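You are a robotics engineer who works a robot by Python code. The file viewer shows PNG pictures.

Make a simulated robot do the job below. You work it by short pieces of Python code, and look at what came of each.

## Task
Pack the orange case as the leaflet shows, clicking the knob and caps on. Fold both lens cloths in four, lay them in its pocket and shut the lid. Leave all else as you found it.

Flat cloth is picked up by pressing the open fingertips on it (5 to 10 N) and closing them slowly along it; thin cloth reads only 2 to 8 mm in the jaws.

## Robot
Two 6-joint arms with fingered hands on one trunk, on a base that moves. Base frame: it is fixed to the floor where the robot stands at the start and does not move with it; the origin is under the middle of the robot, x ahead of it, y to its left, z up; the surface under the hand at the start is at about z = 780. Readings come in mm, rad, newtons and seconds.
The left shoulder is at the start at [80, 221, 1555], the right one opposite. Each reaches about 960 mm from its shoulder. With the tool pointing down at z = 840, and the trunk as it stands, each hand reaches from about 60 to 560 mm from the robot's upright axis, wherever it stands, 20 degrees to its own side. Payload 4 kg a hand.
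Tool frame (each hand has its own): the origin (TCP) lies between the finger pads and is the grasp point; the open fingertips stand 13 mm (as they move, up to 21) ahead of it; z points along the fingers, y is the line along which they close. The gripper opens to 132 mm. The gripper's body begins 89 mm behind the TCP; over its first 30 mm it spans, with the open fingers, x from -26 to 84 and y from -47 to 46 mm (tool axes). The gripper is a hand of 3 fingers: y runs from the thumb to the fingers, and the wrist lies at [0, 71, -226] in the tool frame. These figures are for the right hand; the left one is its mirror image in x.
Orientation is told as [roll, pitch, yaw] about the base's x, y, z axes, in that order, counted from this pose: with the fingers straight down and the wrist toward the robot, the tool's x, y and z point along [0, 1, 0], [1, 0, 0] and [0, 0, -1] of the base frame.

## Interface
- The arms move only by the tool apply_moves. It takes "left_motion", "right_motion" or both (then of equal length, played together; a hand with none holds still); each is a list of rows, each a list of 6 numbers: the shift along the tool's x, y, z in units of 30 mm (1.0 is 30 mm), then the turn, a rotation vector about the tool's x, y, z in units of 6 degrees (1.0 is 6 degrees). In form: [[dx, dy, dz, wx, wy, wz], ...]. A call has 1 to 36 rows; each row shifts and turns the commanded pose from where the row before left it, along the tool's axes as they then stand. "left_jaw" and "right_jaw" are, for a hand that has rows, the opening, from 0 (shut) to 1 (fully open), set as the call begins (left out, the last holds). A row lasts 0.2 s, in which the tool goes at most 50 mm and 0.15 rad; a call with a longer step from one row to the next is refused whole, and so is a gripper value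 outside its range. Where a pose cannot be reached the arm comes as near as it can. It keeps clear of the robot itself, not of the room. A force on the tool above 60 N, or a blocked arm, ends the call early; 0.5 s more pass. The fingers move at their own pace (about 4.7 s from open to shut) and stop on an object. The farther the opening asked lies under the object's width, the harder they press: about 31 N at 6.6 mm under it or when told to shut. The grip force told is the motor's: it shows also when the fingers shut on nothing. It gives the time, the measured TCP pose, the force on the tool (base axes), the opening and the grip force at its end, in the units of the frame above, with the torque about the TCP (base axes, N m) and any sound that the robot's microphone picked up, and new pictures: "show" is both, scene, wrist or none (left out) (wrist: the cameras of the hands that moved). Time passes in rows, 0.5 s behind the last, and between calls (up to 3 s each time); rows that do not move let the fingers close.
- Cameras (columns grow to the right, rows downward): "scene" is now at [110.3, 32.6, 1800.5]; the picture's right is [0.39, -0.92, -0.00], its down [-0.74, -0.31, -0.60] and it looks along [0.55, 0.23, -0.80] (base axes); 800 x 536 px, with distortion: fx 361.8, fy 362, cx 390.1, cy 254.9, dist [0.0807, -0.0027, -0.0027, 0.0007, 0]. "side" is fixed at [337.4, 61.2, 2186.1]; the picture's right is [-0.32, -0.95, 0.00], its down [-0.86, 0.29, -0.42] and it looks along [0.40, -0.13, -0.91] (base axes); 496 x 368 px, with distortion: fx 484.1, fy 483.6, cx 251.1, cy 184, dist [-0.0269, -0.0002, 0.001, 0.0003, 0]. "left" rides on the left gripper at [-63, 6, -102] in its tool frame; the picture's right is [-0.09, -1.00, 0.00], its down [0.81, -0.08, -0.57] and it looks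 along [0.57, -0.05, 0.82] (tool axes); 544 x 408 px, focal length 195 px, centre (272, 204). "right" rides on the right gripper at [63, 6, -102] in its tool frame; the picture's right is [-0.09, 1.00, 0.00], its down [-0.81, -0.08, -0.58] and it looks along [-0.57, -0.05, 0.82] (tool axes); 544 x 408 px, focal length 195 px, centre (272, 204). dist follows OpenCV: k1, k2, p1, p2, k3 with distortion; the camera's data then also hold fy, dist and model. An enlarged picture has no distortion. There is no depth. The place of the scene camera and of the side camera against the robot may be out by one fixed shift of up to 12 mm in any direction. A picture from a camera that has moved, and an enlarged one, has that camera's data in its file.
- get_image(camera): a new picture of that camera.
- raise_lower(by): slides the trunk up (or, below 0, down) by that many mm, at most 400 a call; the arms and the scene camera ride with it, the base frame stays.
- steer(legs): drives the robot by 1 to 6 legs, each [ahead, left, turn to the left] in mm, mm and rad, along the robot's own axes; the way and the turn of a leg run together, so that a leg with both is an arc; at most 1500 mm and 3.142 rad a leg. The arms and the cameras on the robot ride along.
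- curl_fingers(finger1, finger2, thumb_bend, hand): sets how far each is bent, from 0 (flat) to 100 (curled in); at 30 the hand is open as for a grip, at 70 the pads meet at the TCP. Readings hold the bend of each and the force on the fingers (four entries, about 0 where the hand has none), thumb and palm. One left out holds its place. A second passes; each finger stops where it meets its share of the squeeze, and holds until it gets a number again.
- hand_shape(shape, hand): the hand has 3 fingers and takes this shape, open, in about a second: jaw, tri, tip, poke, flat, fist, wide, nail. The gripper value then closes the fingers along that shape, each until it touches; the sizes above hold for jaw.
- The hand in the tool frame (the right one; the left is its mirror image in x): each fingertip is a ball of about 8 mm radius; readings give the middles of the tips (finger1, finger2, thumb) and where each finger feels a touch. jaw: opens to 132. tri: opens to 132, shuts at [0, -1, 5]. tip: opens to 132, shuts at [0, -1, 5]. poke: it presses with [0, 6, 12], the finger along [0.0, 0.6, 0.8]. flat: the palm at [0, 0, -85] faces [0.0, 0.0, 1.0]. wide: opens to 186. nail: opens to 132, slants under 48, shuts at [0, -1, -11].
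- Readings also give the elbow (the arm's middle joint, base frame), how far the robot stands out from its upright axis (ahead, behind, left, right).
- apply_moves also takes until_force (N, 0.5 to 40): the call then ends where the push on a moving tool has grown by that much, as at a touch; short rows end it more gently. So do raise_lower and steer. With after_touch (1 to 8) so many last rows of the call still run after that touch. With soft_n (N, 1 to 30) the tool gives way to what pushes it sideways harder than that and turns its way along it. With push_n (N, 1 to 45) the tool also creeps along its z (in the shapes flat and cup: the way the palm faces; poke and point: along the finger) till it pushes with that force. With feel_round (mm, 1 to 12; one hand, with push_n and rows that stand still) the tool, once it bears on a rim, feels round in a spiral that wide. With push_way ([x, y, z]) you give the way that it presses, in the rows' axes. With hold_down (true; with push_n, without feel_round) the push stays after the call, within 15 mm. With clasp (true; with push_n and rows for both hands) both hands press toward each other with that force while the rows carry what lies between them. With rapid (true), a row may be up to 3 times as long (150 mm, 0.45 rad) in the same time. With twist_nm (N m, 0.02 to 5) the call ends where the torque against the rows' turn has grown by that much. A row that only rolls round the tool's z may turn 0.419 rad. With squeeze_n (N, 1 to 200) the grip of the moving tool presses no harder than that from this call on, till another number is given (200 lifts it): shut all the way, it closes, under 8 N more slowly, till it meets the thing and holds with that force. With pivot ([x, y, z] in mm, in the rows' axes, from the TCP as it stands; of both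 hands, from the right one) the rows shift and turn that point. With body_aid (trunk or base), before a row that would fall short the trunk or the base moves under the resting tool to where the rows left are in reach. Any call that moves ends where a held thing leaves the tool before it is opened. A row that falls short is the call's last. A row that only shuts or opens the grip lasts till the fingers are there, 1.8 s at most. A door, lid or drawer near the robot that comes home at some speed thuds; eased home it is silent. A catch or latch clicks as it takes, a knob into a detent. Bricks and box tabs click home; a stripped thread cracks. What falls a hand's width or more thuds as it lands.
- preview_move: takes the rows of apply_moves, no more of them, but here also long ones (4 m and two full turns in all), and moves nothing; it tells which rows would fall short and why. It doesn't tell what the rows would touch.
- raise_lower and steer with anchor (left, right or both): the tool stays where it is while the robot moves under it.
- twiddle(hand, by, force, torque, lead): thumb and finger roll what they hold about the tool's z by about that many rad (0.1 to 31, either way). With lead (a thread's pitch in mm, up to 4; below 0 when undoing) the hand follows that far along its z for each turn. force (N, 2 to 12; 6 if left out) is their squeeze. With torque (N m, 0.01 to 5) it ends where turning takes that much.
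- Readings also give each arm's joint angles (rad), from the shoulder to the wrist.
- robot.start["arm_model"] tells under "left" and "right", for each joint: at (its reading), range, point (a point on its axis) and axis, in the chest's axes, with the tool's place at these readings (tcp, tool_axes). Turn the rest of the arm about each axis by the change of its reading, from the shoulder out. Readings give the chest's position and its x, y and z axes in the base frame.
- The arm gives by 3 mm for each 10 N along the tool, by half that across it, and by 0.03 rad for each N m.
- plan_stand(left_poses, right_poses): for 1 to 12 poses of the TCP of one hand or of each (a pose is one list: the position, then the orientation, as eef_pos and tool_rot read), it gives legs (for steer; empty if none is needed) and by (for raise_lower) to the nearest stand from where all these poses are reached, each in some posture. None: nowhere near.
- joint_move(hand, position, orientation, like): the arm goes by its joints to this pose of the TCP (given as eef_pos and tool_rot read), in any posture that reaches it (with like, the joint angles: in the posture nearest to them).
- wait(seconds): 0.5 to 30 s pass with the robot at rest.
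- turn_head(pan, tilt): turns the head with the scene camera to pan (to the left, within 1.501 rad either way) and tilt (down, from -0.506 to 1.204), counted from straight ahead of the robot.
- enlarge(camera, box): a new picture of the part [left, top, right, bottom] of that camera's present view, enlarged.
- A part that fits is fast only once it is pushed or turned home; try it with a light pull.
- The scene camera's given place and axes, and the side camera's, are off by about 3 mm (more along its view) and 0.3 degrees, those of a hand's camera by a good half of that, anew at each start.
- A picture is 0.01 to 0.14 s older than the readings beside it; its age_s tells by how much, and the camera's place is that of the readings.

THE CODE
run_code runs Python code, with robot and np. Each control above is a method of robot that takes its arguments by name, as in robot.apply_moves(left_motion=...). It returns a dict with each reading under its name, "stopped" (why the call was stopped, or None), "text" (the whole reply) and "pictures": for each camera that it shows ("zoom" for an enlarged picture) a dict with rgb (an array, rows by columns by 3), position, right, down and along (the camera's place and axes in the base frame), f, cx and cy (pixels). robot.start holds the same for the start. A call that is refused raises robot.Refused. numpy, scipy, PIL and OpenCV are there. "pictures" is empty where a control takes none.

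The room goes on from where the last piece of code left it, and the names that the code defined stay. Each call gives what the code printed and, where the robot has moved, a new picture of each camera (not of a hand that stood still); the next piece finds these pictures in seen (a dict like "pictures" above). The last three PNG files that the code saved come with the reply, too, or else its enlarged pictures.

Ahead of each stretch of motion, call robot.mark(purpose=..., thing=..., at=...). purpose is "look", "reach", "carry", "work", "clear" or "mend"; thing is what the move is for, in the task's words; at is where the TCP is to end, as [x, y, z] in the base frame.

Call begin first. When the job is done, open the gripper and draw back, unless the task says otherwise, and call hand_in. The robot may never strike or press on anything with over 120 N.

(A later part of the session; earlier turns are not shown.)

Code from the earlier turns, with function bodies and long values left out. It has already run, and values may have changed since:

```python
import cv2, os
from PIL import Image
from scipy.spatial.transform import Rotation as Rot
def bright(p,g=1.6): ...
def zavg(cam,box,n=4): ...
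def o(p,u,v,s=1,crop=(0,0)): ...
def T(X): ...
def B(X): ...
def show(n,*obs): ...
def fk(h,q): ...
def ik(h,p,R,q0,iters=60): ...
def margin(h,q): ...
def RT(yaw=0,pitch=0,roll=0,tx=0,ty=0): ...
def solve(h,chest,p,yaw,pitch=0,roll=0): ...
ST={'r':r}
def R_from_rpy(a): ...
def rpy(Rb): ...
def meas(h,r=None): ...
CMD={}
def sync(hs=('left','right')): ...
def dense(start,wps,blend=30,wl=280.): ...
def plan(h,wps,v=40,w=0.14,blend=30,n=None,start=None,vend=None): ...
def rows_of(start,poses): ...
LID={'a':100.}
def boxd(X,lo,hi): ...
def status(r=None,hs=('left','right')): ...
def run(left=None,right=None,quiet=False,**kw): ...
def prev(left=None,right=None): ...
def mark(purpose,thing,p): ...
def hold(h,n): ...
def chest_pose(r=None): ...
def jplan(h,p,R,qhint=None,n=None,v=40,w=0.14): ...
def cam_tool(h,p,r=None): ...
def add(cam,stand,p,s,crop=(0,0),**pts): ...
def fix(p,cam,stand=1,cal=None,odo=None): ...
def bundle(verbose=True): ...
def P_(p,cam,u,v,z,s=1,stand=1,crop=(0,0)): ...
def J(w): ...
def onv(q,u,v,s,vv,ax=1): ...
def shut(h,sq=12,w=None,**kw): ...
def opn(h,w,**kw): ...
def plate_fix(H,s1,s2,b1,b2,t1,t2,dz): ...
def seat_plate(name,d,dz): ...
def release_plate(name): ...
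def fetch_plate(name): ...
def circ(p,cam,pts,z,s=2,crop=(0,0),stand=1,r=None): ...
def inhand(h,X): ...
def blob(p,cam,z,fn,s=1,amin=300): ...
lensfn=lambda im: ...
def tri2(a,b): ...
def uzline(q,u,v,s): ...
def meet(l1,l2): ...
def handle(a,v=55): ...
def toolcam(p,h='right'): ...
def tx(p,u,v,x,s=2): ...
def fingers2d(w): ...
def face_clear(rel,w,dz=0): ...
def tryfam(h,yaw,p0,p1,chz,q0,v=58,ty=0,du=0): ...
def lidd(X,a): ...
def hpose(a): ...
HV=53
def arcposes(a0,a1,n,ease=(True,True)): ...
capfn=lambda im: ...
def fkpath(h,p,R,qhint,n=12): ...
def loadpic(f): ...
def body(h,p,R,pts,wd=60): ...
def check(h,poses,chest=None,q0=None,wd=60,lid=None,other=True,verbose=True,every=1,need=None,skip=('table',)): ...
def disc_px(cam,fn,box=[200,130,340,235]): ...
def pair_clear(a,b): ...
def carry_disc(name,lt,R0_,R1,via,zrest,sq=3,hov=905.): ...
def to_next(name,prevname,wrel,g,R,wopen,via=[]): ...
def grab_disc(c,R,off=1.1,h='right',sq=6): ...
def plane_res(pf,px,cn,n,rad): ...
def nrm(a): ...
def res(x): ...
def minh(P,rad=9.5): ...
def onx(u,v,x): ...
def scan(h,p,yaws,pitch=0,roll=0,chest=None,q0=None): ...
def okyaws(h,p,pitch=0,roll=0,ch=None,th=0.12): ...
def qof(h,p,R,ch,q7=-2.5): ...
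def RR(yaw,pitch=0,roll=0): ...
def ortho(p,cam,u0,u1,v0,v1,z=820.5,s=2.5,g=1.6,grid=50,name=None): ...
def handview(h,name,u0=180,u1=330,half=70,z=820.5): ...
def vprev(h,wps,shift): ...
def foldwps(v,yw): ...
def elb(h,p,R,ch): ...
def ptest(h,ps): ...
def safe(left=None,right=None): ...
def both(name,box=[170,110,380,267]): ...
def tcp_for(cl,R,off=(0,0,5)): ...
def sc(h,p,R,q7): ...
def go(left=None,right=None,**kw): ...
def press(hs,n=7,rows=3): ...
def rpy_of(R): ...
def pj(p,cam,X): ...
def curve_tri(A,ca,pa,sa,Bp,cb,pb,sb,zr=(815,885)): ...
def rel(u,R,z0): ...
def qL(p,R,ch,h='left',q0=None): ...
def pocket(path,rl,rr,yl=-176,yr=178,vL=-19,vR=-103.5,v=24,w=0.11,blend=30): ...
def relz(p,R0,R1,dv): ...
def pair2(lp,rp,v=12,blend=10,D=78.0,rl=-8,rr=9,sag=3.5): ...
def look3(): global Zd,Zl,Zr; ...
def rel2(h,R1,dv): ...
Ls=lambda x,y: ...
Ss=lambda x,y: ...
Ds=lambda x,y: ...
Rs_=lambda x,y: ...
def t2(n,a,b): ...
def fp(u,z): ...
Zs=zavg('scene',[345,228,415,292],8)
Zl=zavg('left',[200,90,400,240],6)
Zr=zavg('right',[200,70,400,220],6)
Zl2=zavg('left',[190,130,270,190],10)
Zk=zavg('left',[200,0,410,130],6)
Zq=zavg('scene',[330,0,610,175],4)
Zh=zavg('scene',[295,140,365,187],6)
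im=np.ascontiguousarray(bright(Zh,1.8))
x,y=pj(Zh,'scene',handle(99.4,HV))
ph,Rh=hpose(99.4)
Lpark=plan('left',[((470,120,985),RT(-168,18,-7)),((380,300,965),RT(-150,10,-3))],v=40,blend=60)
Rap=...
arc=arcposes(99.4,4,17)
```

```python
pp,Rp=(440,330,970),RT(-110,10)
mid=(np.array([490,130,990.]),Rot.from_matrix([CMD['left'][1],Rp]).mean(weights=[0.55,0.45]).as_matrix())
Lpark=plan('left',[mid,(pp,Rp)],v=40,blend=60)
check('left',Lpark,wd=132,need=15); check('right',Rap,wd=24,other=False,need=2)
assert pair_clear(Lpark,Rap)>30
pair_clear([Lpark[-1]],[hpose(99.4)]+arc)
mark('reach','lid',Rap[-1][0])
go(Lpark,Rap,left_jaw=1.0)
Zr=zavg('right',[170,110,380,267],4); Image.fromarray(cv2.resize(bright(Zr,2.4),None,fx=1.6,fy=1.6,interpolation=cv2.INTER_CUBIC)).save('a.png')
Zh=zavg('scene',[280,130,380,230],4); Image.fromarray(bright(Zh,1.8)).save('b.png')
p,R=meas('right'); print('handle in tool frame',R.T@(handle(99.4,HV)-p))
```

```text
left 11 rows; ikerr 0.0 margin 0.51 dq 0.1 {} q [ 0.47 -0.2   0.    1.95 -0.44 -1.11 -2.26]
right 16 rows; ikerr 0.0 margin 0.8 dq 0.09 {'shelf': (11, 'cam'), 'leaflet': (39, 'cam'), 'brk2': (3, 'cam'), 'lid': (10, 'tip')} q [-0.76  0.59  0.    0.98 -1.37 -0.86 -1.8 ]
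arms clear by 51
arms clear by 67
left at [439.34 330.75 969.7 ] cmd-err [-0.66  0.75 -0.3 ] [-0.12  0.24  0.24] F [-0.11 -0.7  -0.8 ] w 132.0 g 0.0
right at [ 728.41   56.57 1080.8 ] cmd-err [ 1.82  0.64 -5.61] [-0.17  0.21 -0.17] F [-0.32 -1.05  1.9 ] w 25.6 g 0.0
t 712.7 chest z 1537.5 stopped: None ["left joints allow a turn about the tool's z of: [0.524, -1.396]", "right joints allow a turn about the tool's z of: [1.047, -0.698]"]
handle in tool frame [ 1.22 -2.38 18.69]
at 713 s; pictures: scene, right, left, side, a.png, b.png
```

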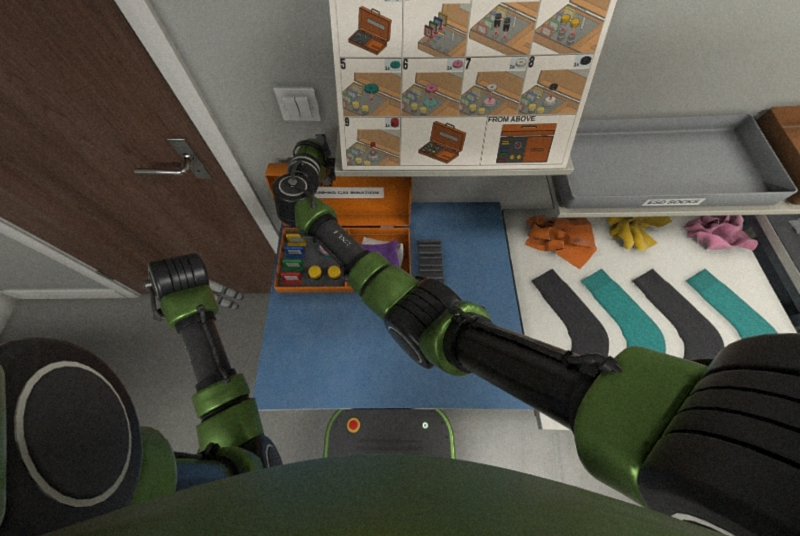

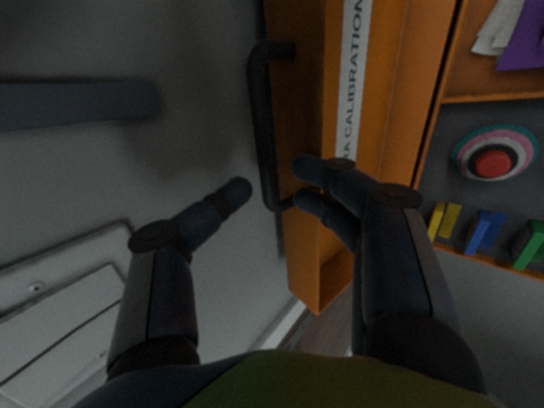

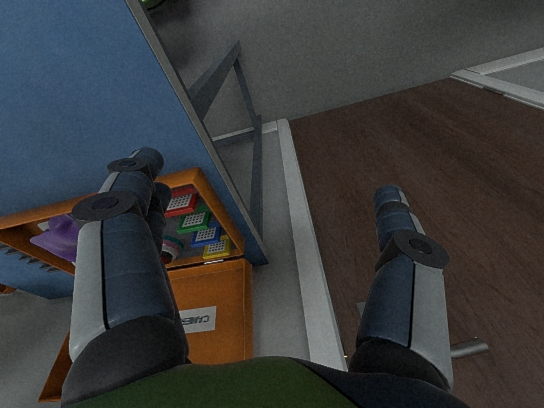

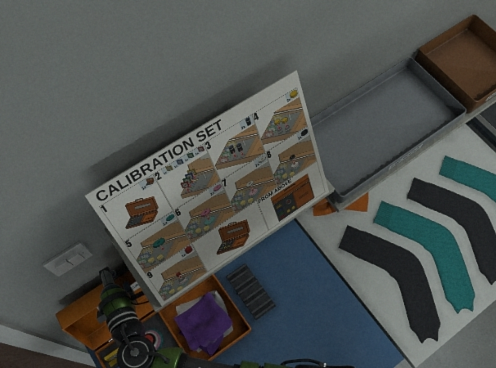

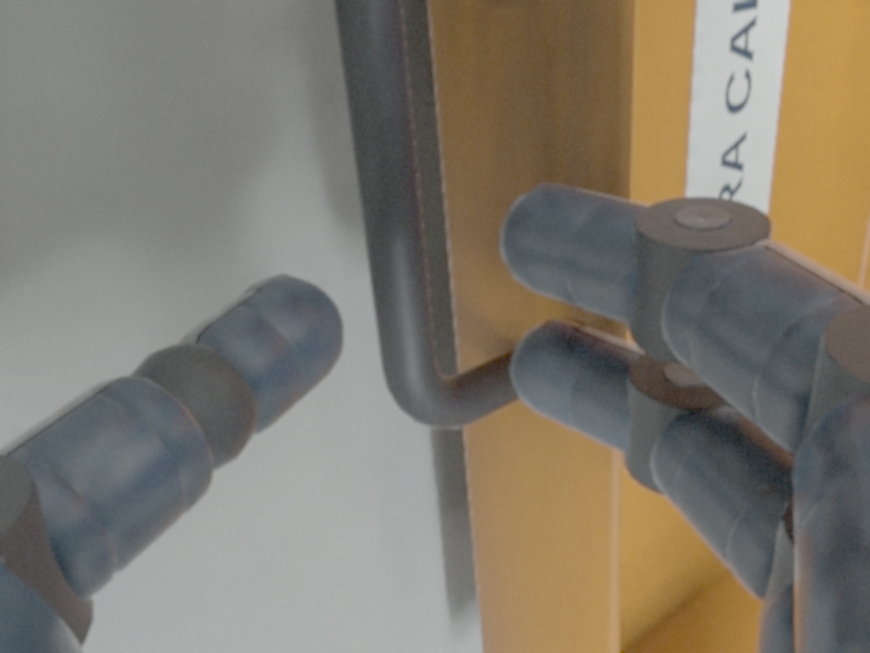

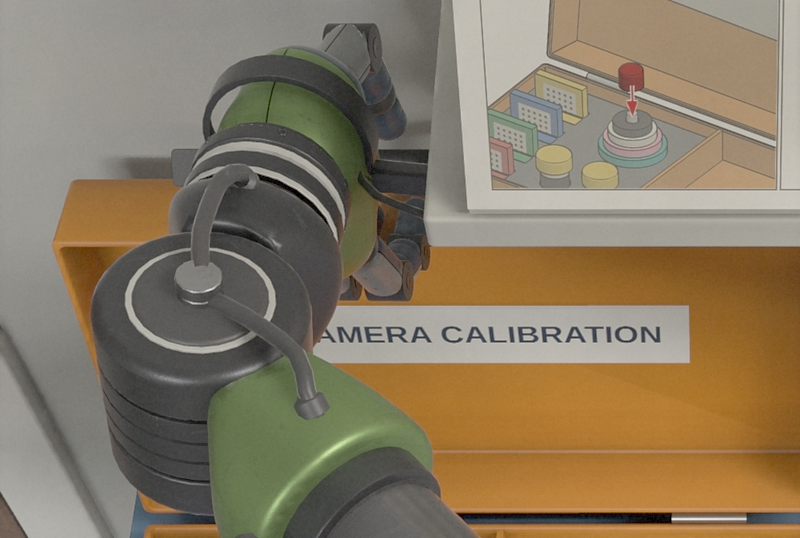

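```python
sync(['right'])
mark('reach','lid',hpose(99.4)[0])
r=run(right=plan('right',[hpose(99.4)],v=6,n=4),until_force=6)
assert r['stopped'] is None
r=shut('right',8)
Zr=zavg('right',[170,110,380,267],4); Image.fromarray(cv2.resize(bright(Zr,2.4),None,fx=1.6,fy=1.6,interpolation=cv2.INTER_CUBIC)).save('a.png')
print(ST['r']['right_fingertips'])
arc=arcposes(99.4,4,20); check('right',arc,wd=12,lid=0); print(ptest('right',arc))
```

```text
right at [ 741.06   53.14 1070.  ] cmd-err [ 0.14 -0.1   0.07] [-0.17  0.32 -0.17] F [-1.   -0.53  3.2 ] w 26.0 g 0.0
t 714.4 chest z 1537.5 stopped: None ["right joints allow a turn about the tool's z of: [0.873, -0.698]"]
right at [ 741.39   52.83 1069.6 ] cmd-err [ 0.47 -0.41 -0.33] [-0.17  0.21 -0.17] F [ 0.47 -1.19  2.3 ] w 7.6 g 7.8
t 716.2 chest z 1537.5 stopped: None ["right joints allow a turn about the tool's z of: [0.873, -0.698]"]
[[12.2, 10.2, 5.0], [-12.3, 8.2, 5.0], [-0.1, -13.5, 2.7]]
right 20 rows; ikerr 0.0 margin 0.68 dq 0.1 {'wall': (39, 'finger'), 'shelf': (16, 'adapter'), 'switch': (39, 'finger'), 'brk2': (7, 'cam'), 'front': (34, 'tip'), 'div': (34, 'tip'), 'parts': (26, 'tip'), 'lid': (-10, 'tip')} q [-1.18  0.1   0.    1.08 -1.69 -1.14 -1.11]
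ok
at 716 s; pictures: scene, right, side, a.png
```

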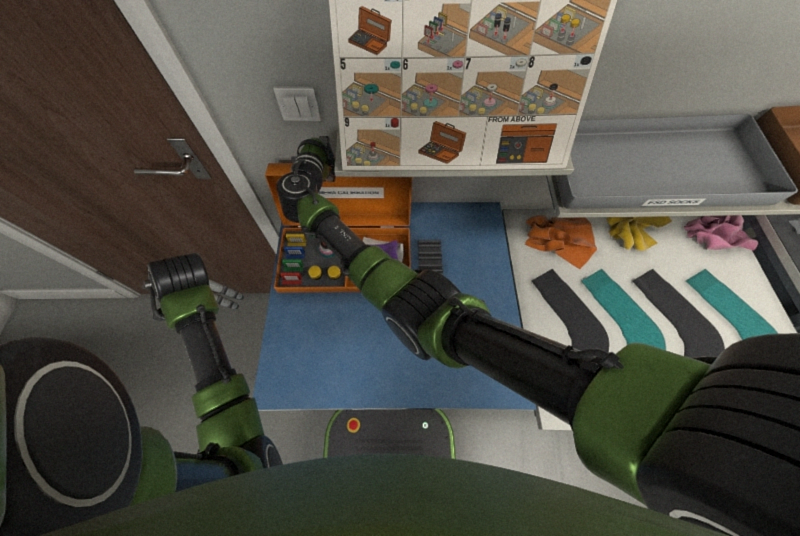

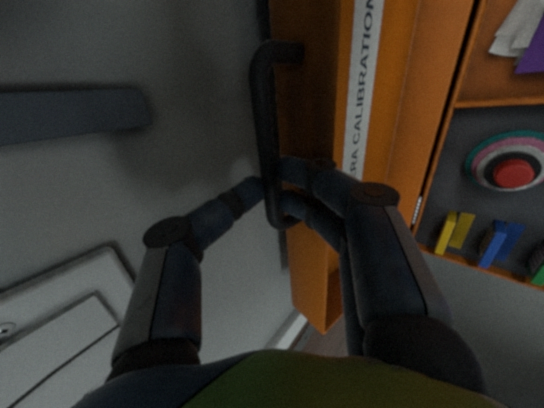

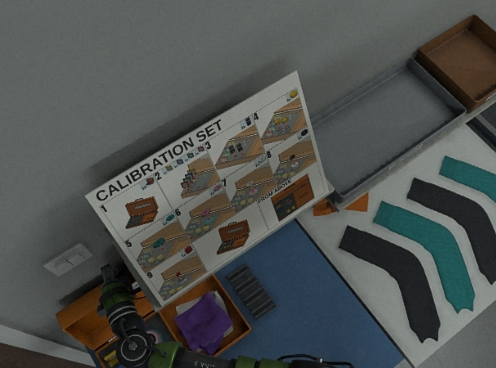

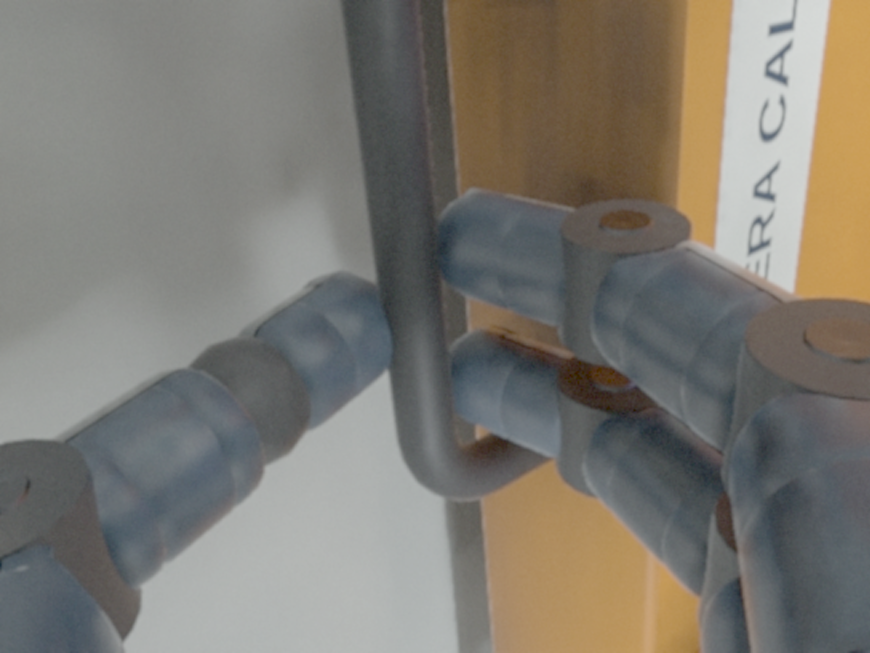

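```python
arc=arcposes(99.4,7,18)
safe(None,arc)
mark('work','lid',hpose(0)[0])
r=run(right=arc)
LID['a']=7
print([l for l in r['text'].split('\n') if 'sound' in l.lower() or 'heard' in l.lower()])
Zr=zavg('right',[120,40,420,265],4); Image.fromarray(cv2.resize(bright(Zr,2.2),None,fx=1.6,fy=1.6,interpolation=cv2.INTER_CUBIC)).save('a.png')
Zl=zavg('left',[0,120,280,330],4); Image.fromarray(cv2.resize(bright(Zl,2.2),None,fx=1.6,fy=1.6,interpolation=cv2.INTER_CUBIC)).save('b.png')
```

```text
right at [460.9   51.21 913.4 ] cmd-err [-2.04 -1.64  0.43] [-0.3  -0.01  0.41] F [-4.23 -0.49  3.6 ] w 6.4 g 8.0
t 720.2 chest z 1537.5 stopped: None ["right joints allow a turn about the tool's z of: [4.712, -1.047]"]
[]
at 720 s; pictures: scene, right, side, a.png, b.png
```

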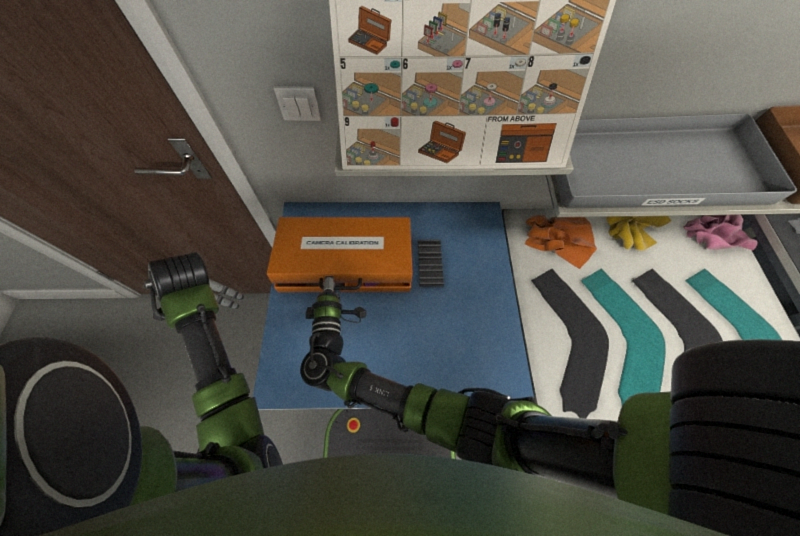

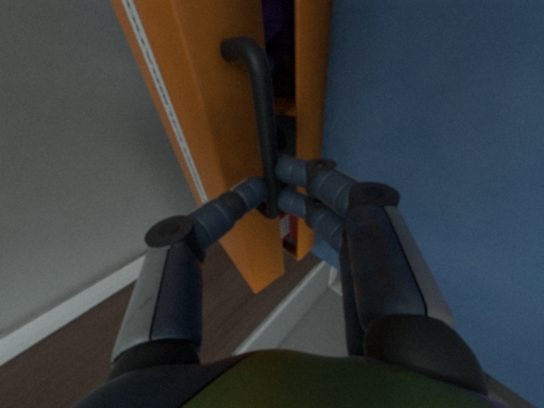

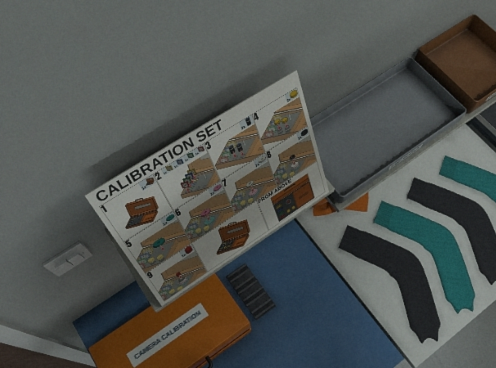

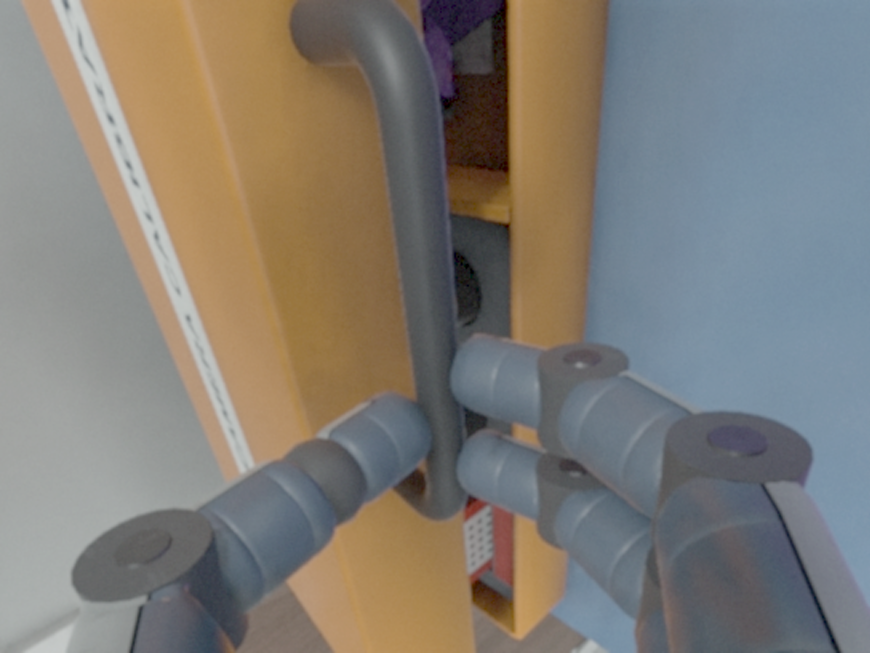

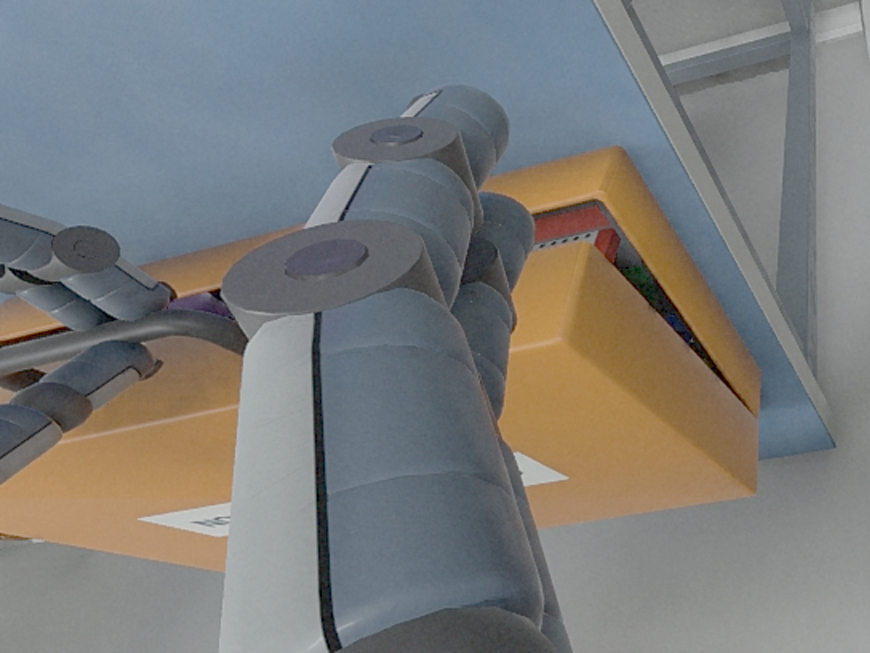

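```python
r=run(right=[hpose(a) for a in (5.8,4.4,3.0,1.7,0.6,-0.4,-1.3)],until_force=4)
print(r['text'][-600:])
Zr=zavg('right',[120,40,420,265],4); Image.fromarray(cv2.resize(bright(Zr,2.2),None,fx=1.6,fy=1.6,interpolation=cv2.INTER_CUBIC)).save('a.png')
Zl=zavg('left',[0,120,280,330],4); Image.fromarray(cv2.resize(bright(Zl,2.2),None,fx=1.6,fy=1.6,interpolation=cv2.INTER_CUBIC)).save('b.png')
print(hpose(0)[0])
```

```text
right at [454.04  51.   884.3 ] cmd-err [-3.22 -1.82  2.82] [-0.2   0.1   0.17] F [-5.88 -1.45  4.2 ] w 6.8 g 7.8
t 722.4 chest z 1537.5 stopped: stopped in row 7 (right hand): the force on the tool changed by as much as was asked; the commanded pose now lies on the row's line, as far along as the tool got ["right joints allow a turn about the tool's z of: [4.712, -1.047]", 'heard: click', "stopped in row 7 (right hand): the force on the tool changed by as much as was asked; the commanded pose now lies on the row's line, as far along as the tool got"]
99, 0.108, 0.0, 1.014, -1.726, -1.147, -1.04]
right_elbow: [200.0, -193.0, 1169.0]
right joints allow a turn about the tool's z of: [4.712, -1.047]
trunk travel left (down, up): [-790.0, 50.0]
robot x, y, heading: [54.7, -85.5, 0.291]
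stands out: [450.0, 290.0, 510.0, 310.0]
chest position: [53.0, -81.2, 1537.5]
chest axes: [[0.957, 0.29, -0.0003], [-0.29, 0.957, -0.001], [0.0, 0.001, 1.0]]
head pan, tilt: [-0.002, 1.098]
heard: click
stopped in row 7 (right hand): the force on the tool changed by as much as was asked; the commanded pose now lies on the row's line, as far along as the tool got
[457.84  52.83 886.46]
at 722 s; pictures: scene, right, side, a.png, b.png
```

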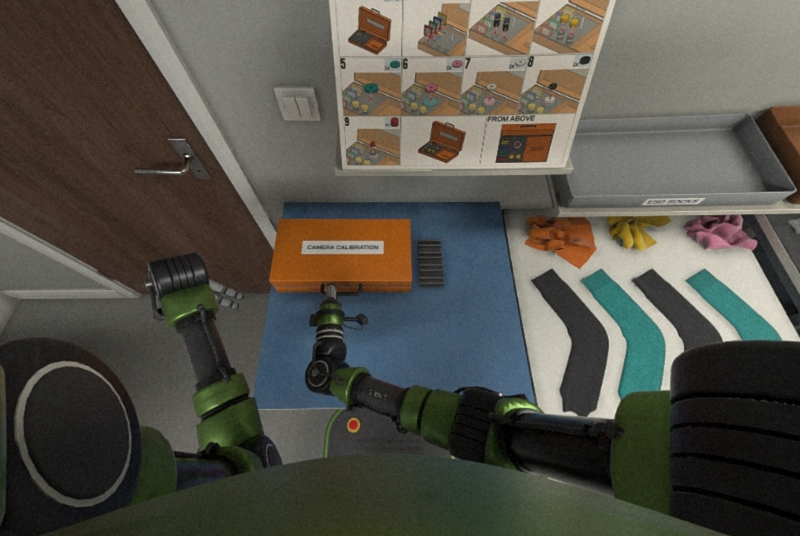

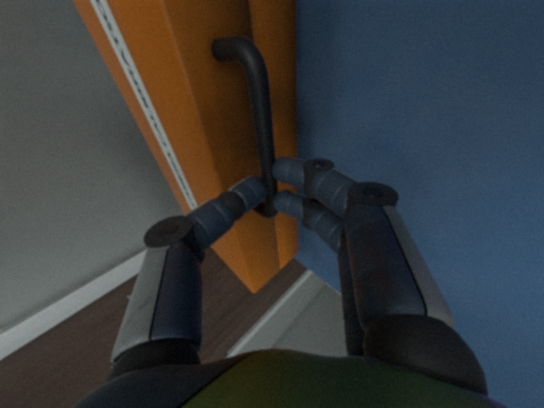

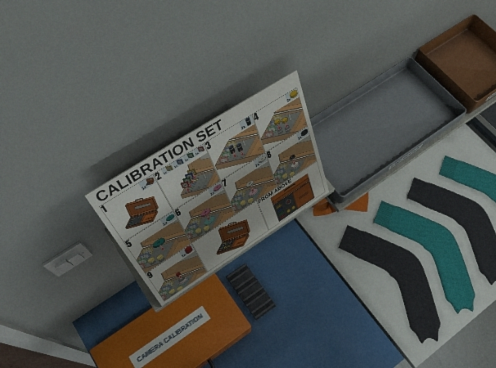

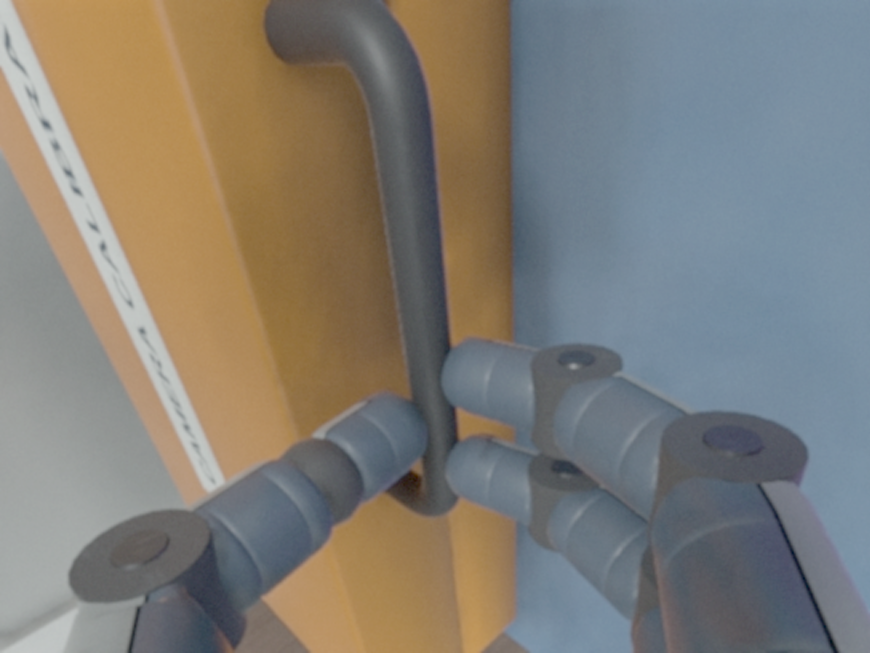

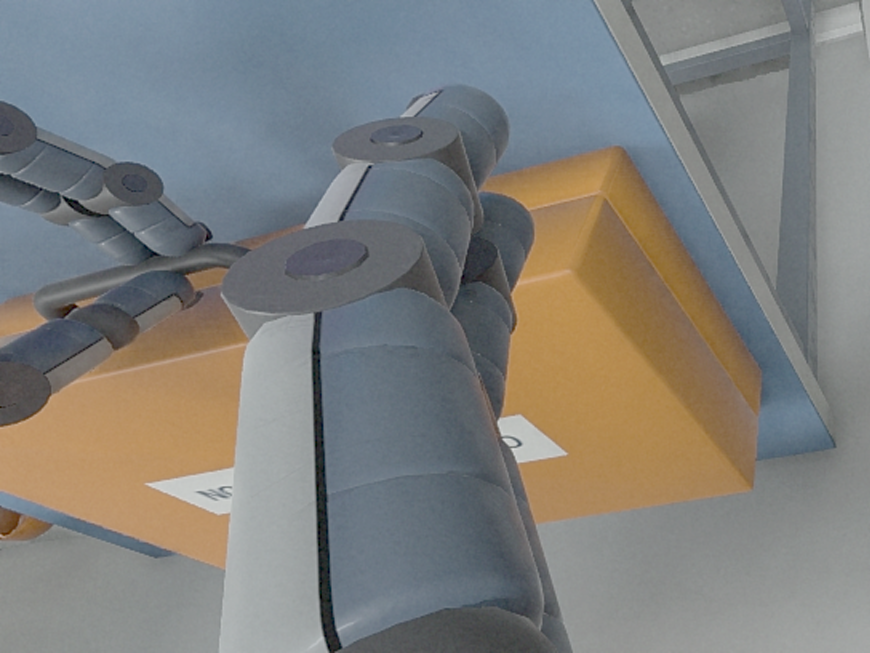

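```python
LID['a']=0
p,R=CMD['right']
a=hold('right',3)+plan('right',[(p-34*R[:,2],R)],v=14,n=3)
pe,Re=(400,-90,990),RT(172,32,2)
b=plan('right',[((415,10,945),RT(178,43,0)),(pe,Re)],v=34,blend=30,start=a[-1])
check('right',a,wd=24); check('right',b,wd=132); print(ptest('right',a+b))
safe(None,a+b)
mark('clear','lid',pe)
r=run(right=a,right_jaw=J(24))
r=go(right=b,right_jaw=1.0)
Zs=zavg('scene',[250,180,520,420],4); Image.fromarray(bright(Zs,1.4)).save('a.png')
Zr=zavg('right',[100,0,444,258],4); Image.fromarray(cv2.resize(bright(Zr,2.0),None,fx=1.6,fy=1.6,interpolation=cv2.INTER_CUBIC)).save('b.png')
Image.fromarray(robot.start['pictures']['scene']['rgb']).save('c.png')
```

```text
right 8 rows; ikerr 0.0 margin 0.62 dq 0.05 {'table': (35, 'tip'), 'front': (32, 'tip'), 'div': (32, 'tip'), 'parts': (24, 'tip'), 'lid': (-5, 'tip')} q [-1.25  0.04  0.    1.17 -1.66 -1.19 -1.15]
right 7 rows; ikerr 0.0 margin 0.61 dq 0.24 {'table': (30, 'tip')} q [-1.09 -0.33  0.    1.94 -1.21 -1.19 -1.63]
ok
right at [432.35  48.39 907.7 ] cmd-err [3.06 0.44 0.29] [0.08 0.06 0.03] F [-0.67 -1.16  2.4 ] w 26.0 g 0.2
t 726.2 chest z 1537.4 stopped: None ["right joints allow a turn about the tool's z of: [4.712, -1.047]"]
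right at [403.6 -89.2 989.8] cmd-err [ 3.6  0.8 -0.2] [-0.2   0.01 -0.05] F [-0.43 -0.39  1.9 ] w 132.0 g 0.0
t 728.9 chest z 1537.5 stopped: None ["right joints allow a turn about the tool's z of: [1.396, -0.873]"]
at 729 s; pictures: scene, right, side, a.png, b.png, c.png
```

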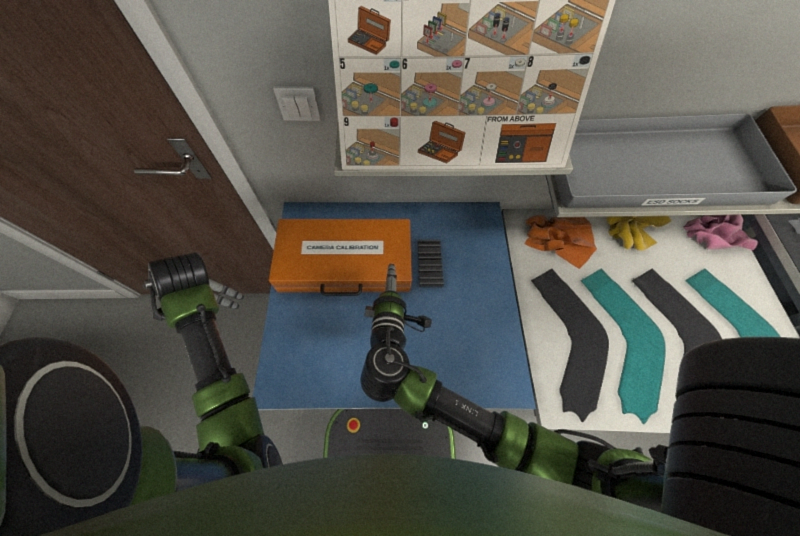

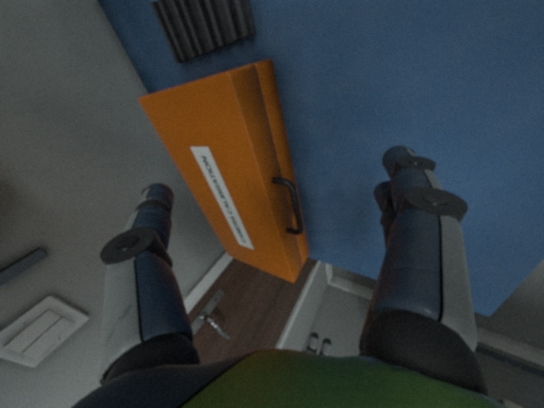

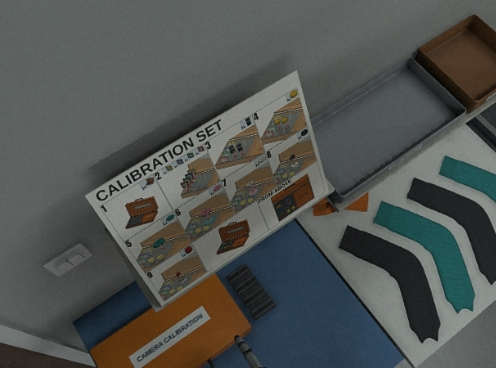

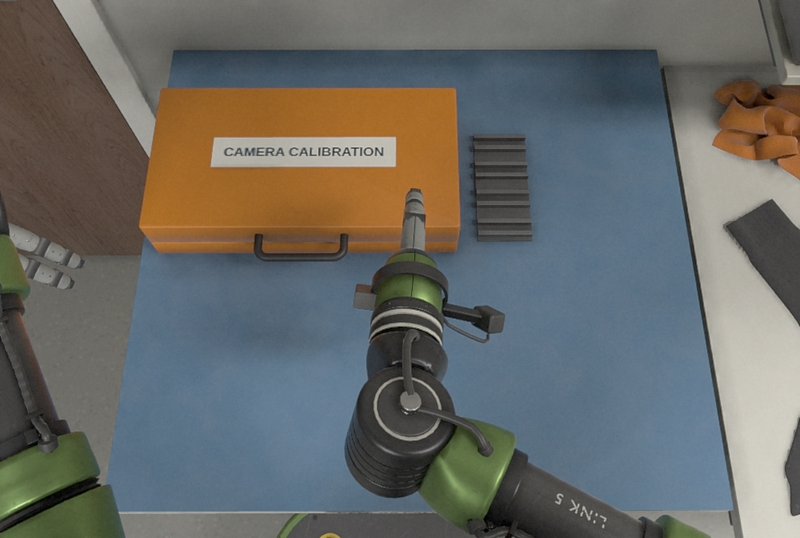

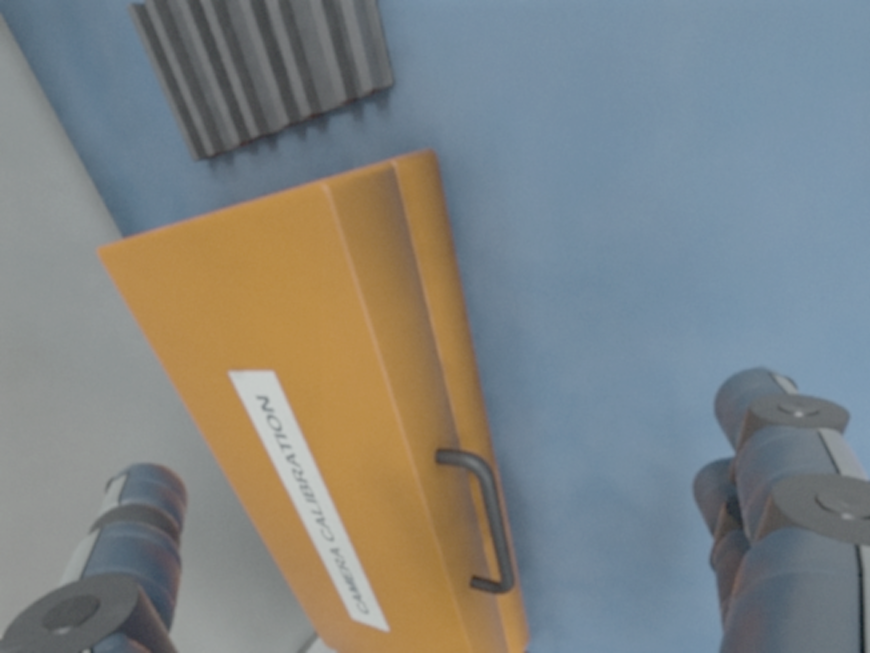

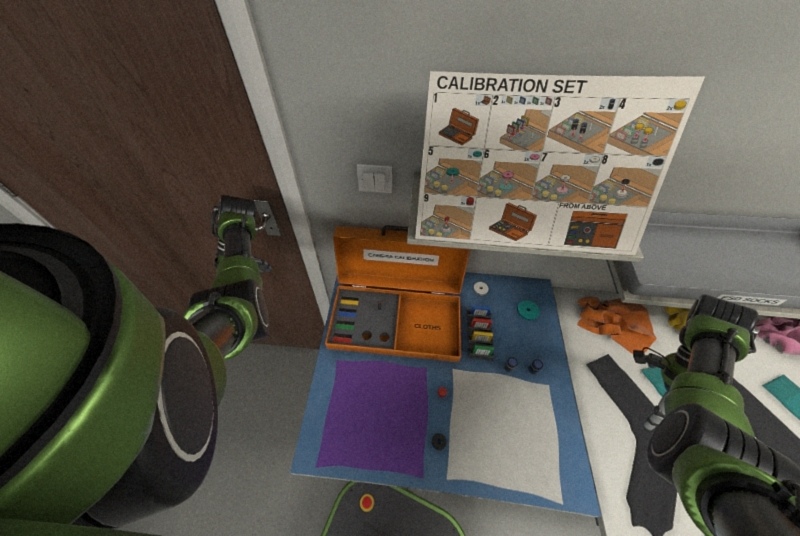

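Request:
hand_in()

```text
Handed in.
```

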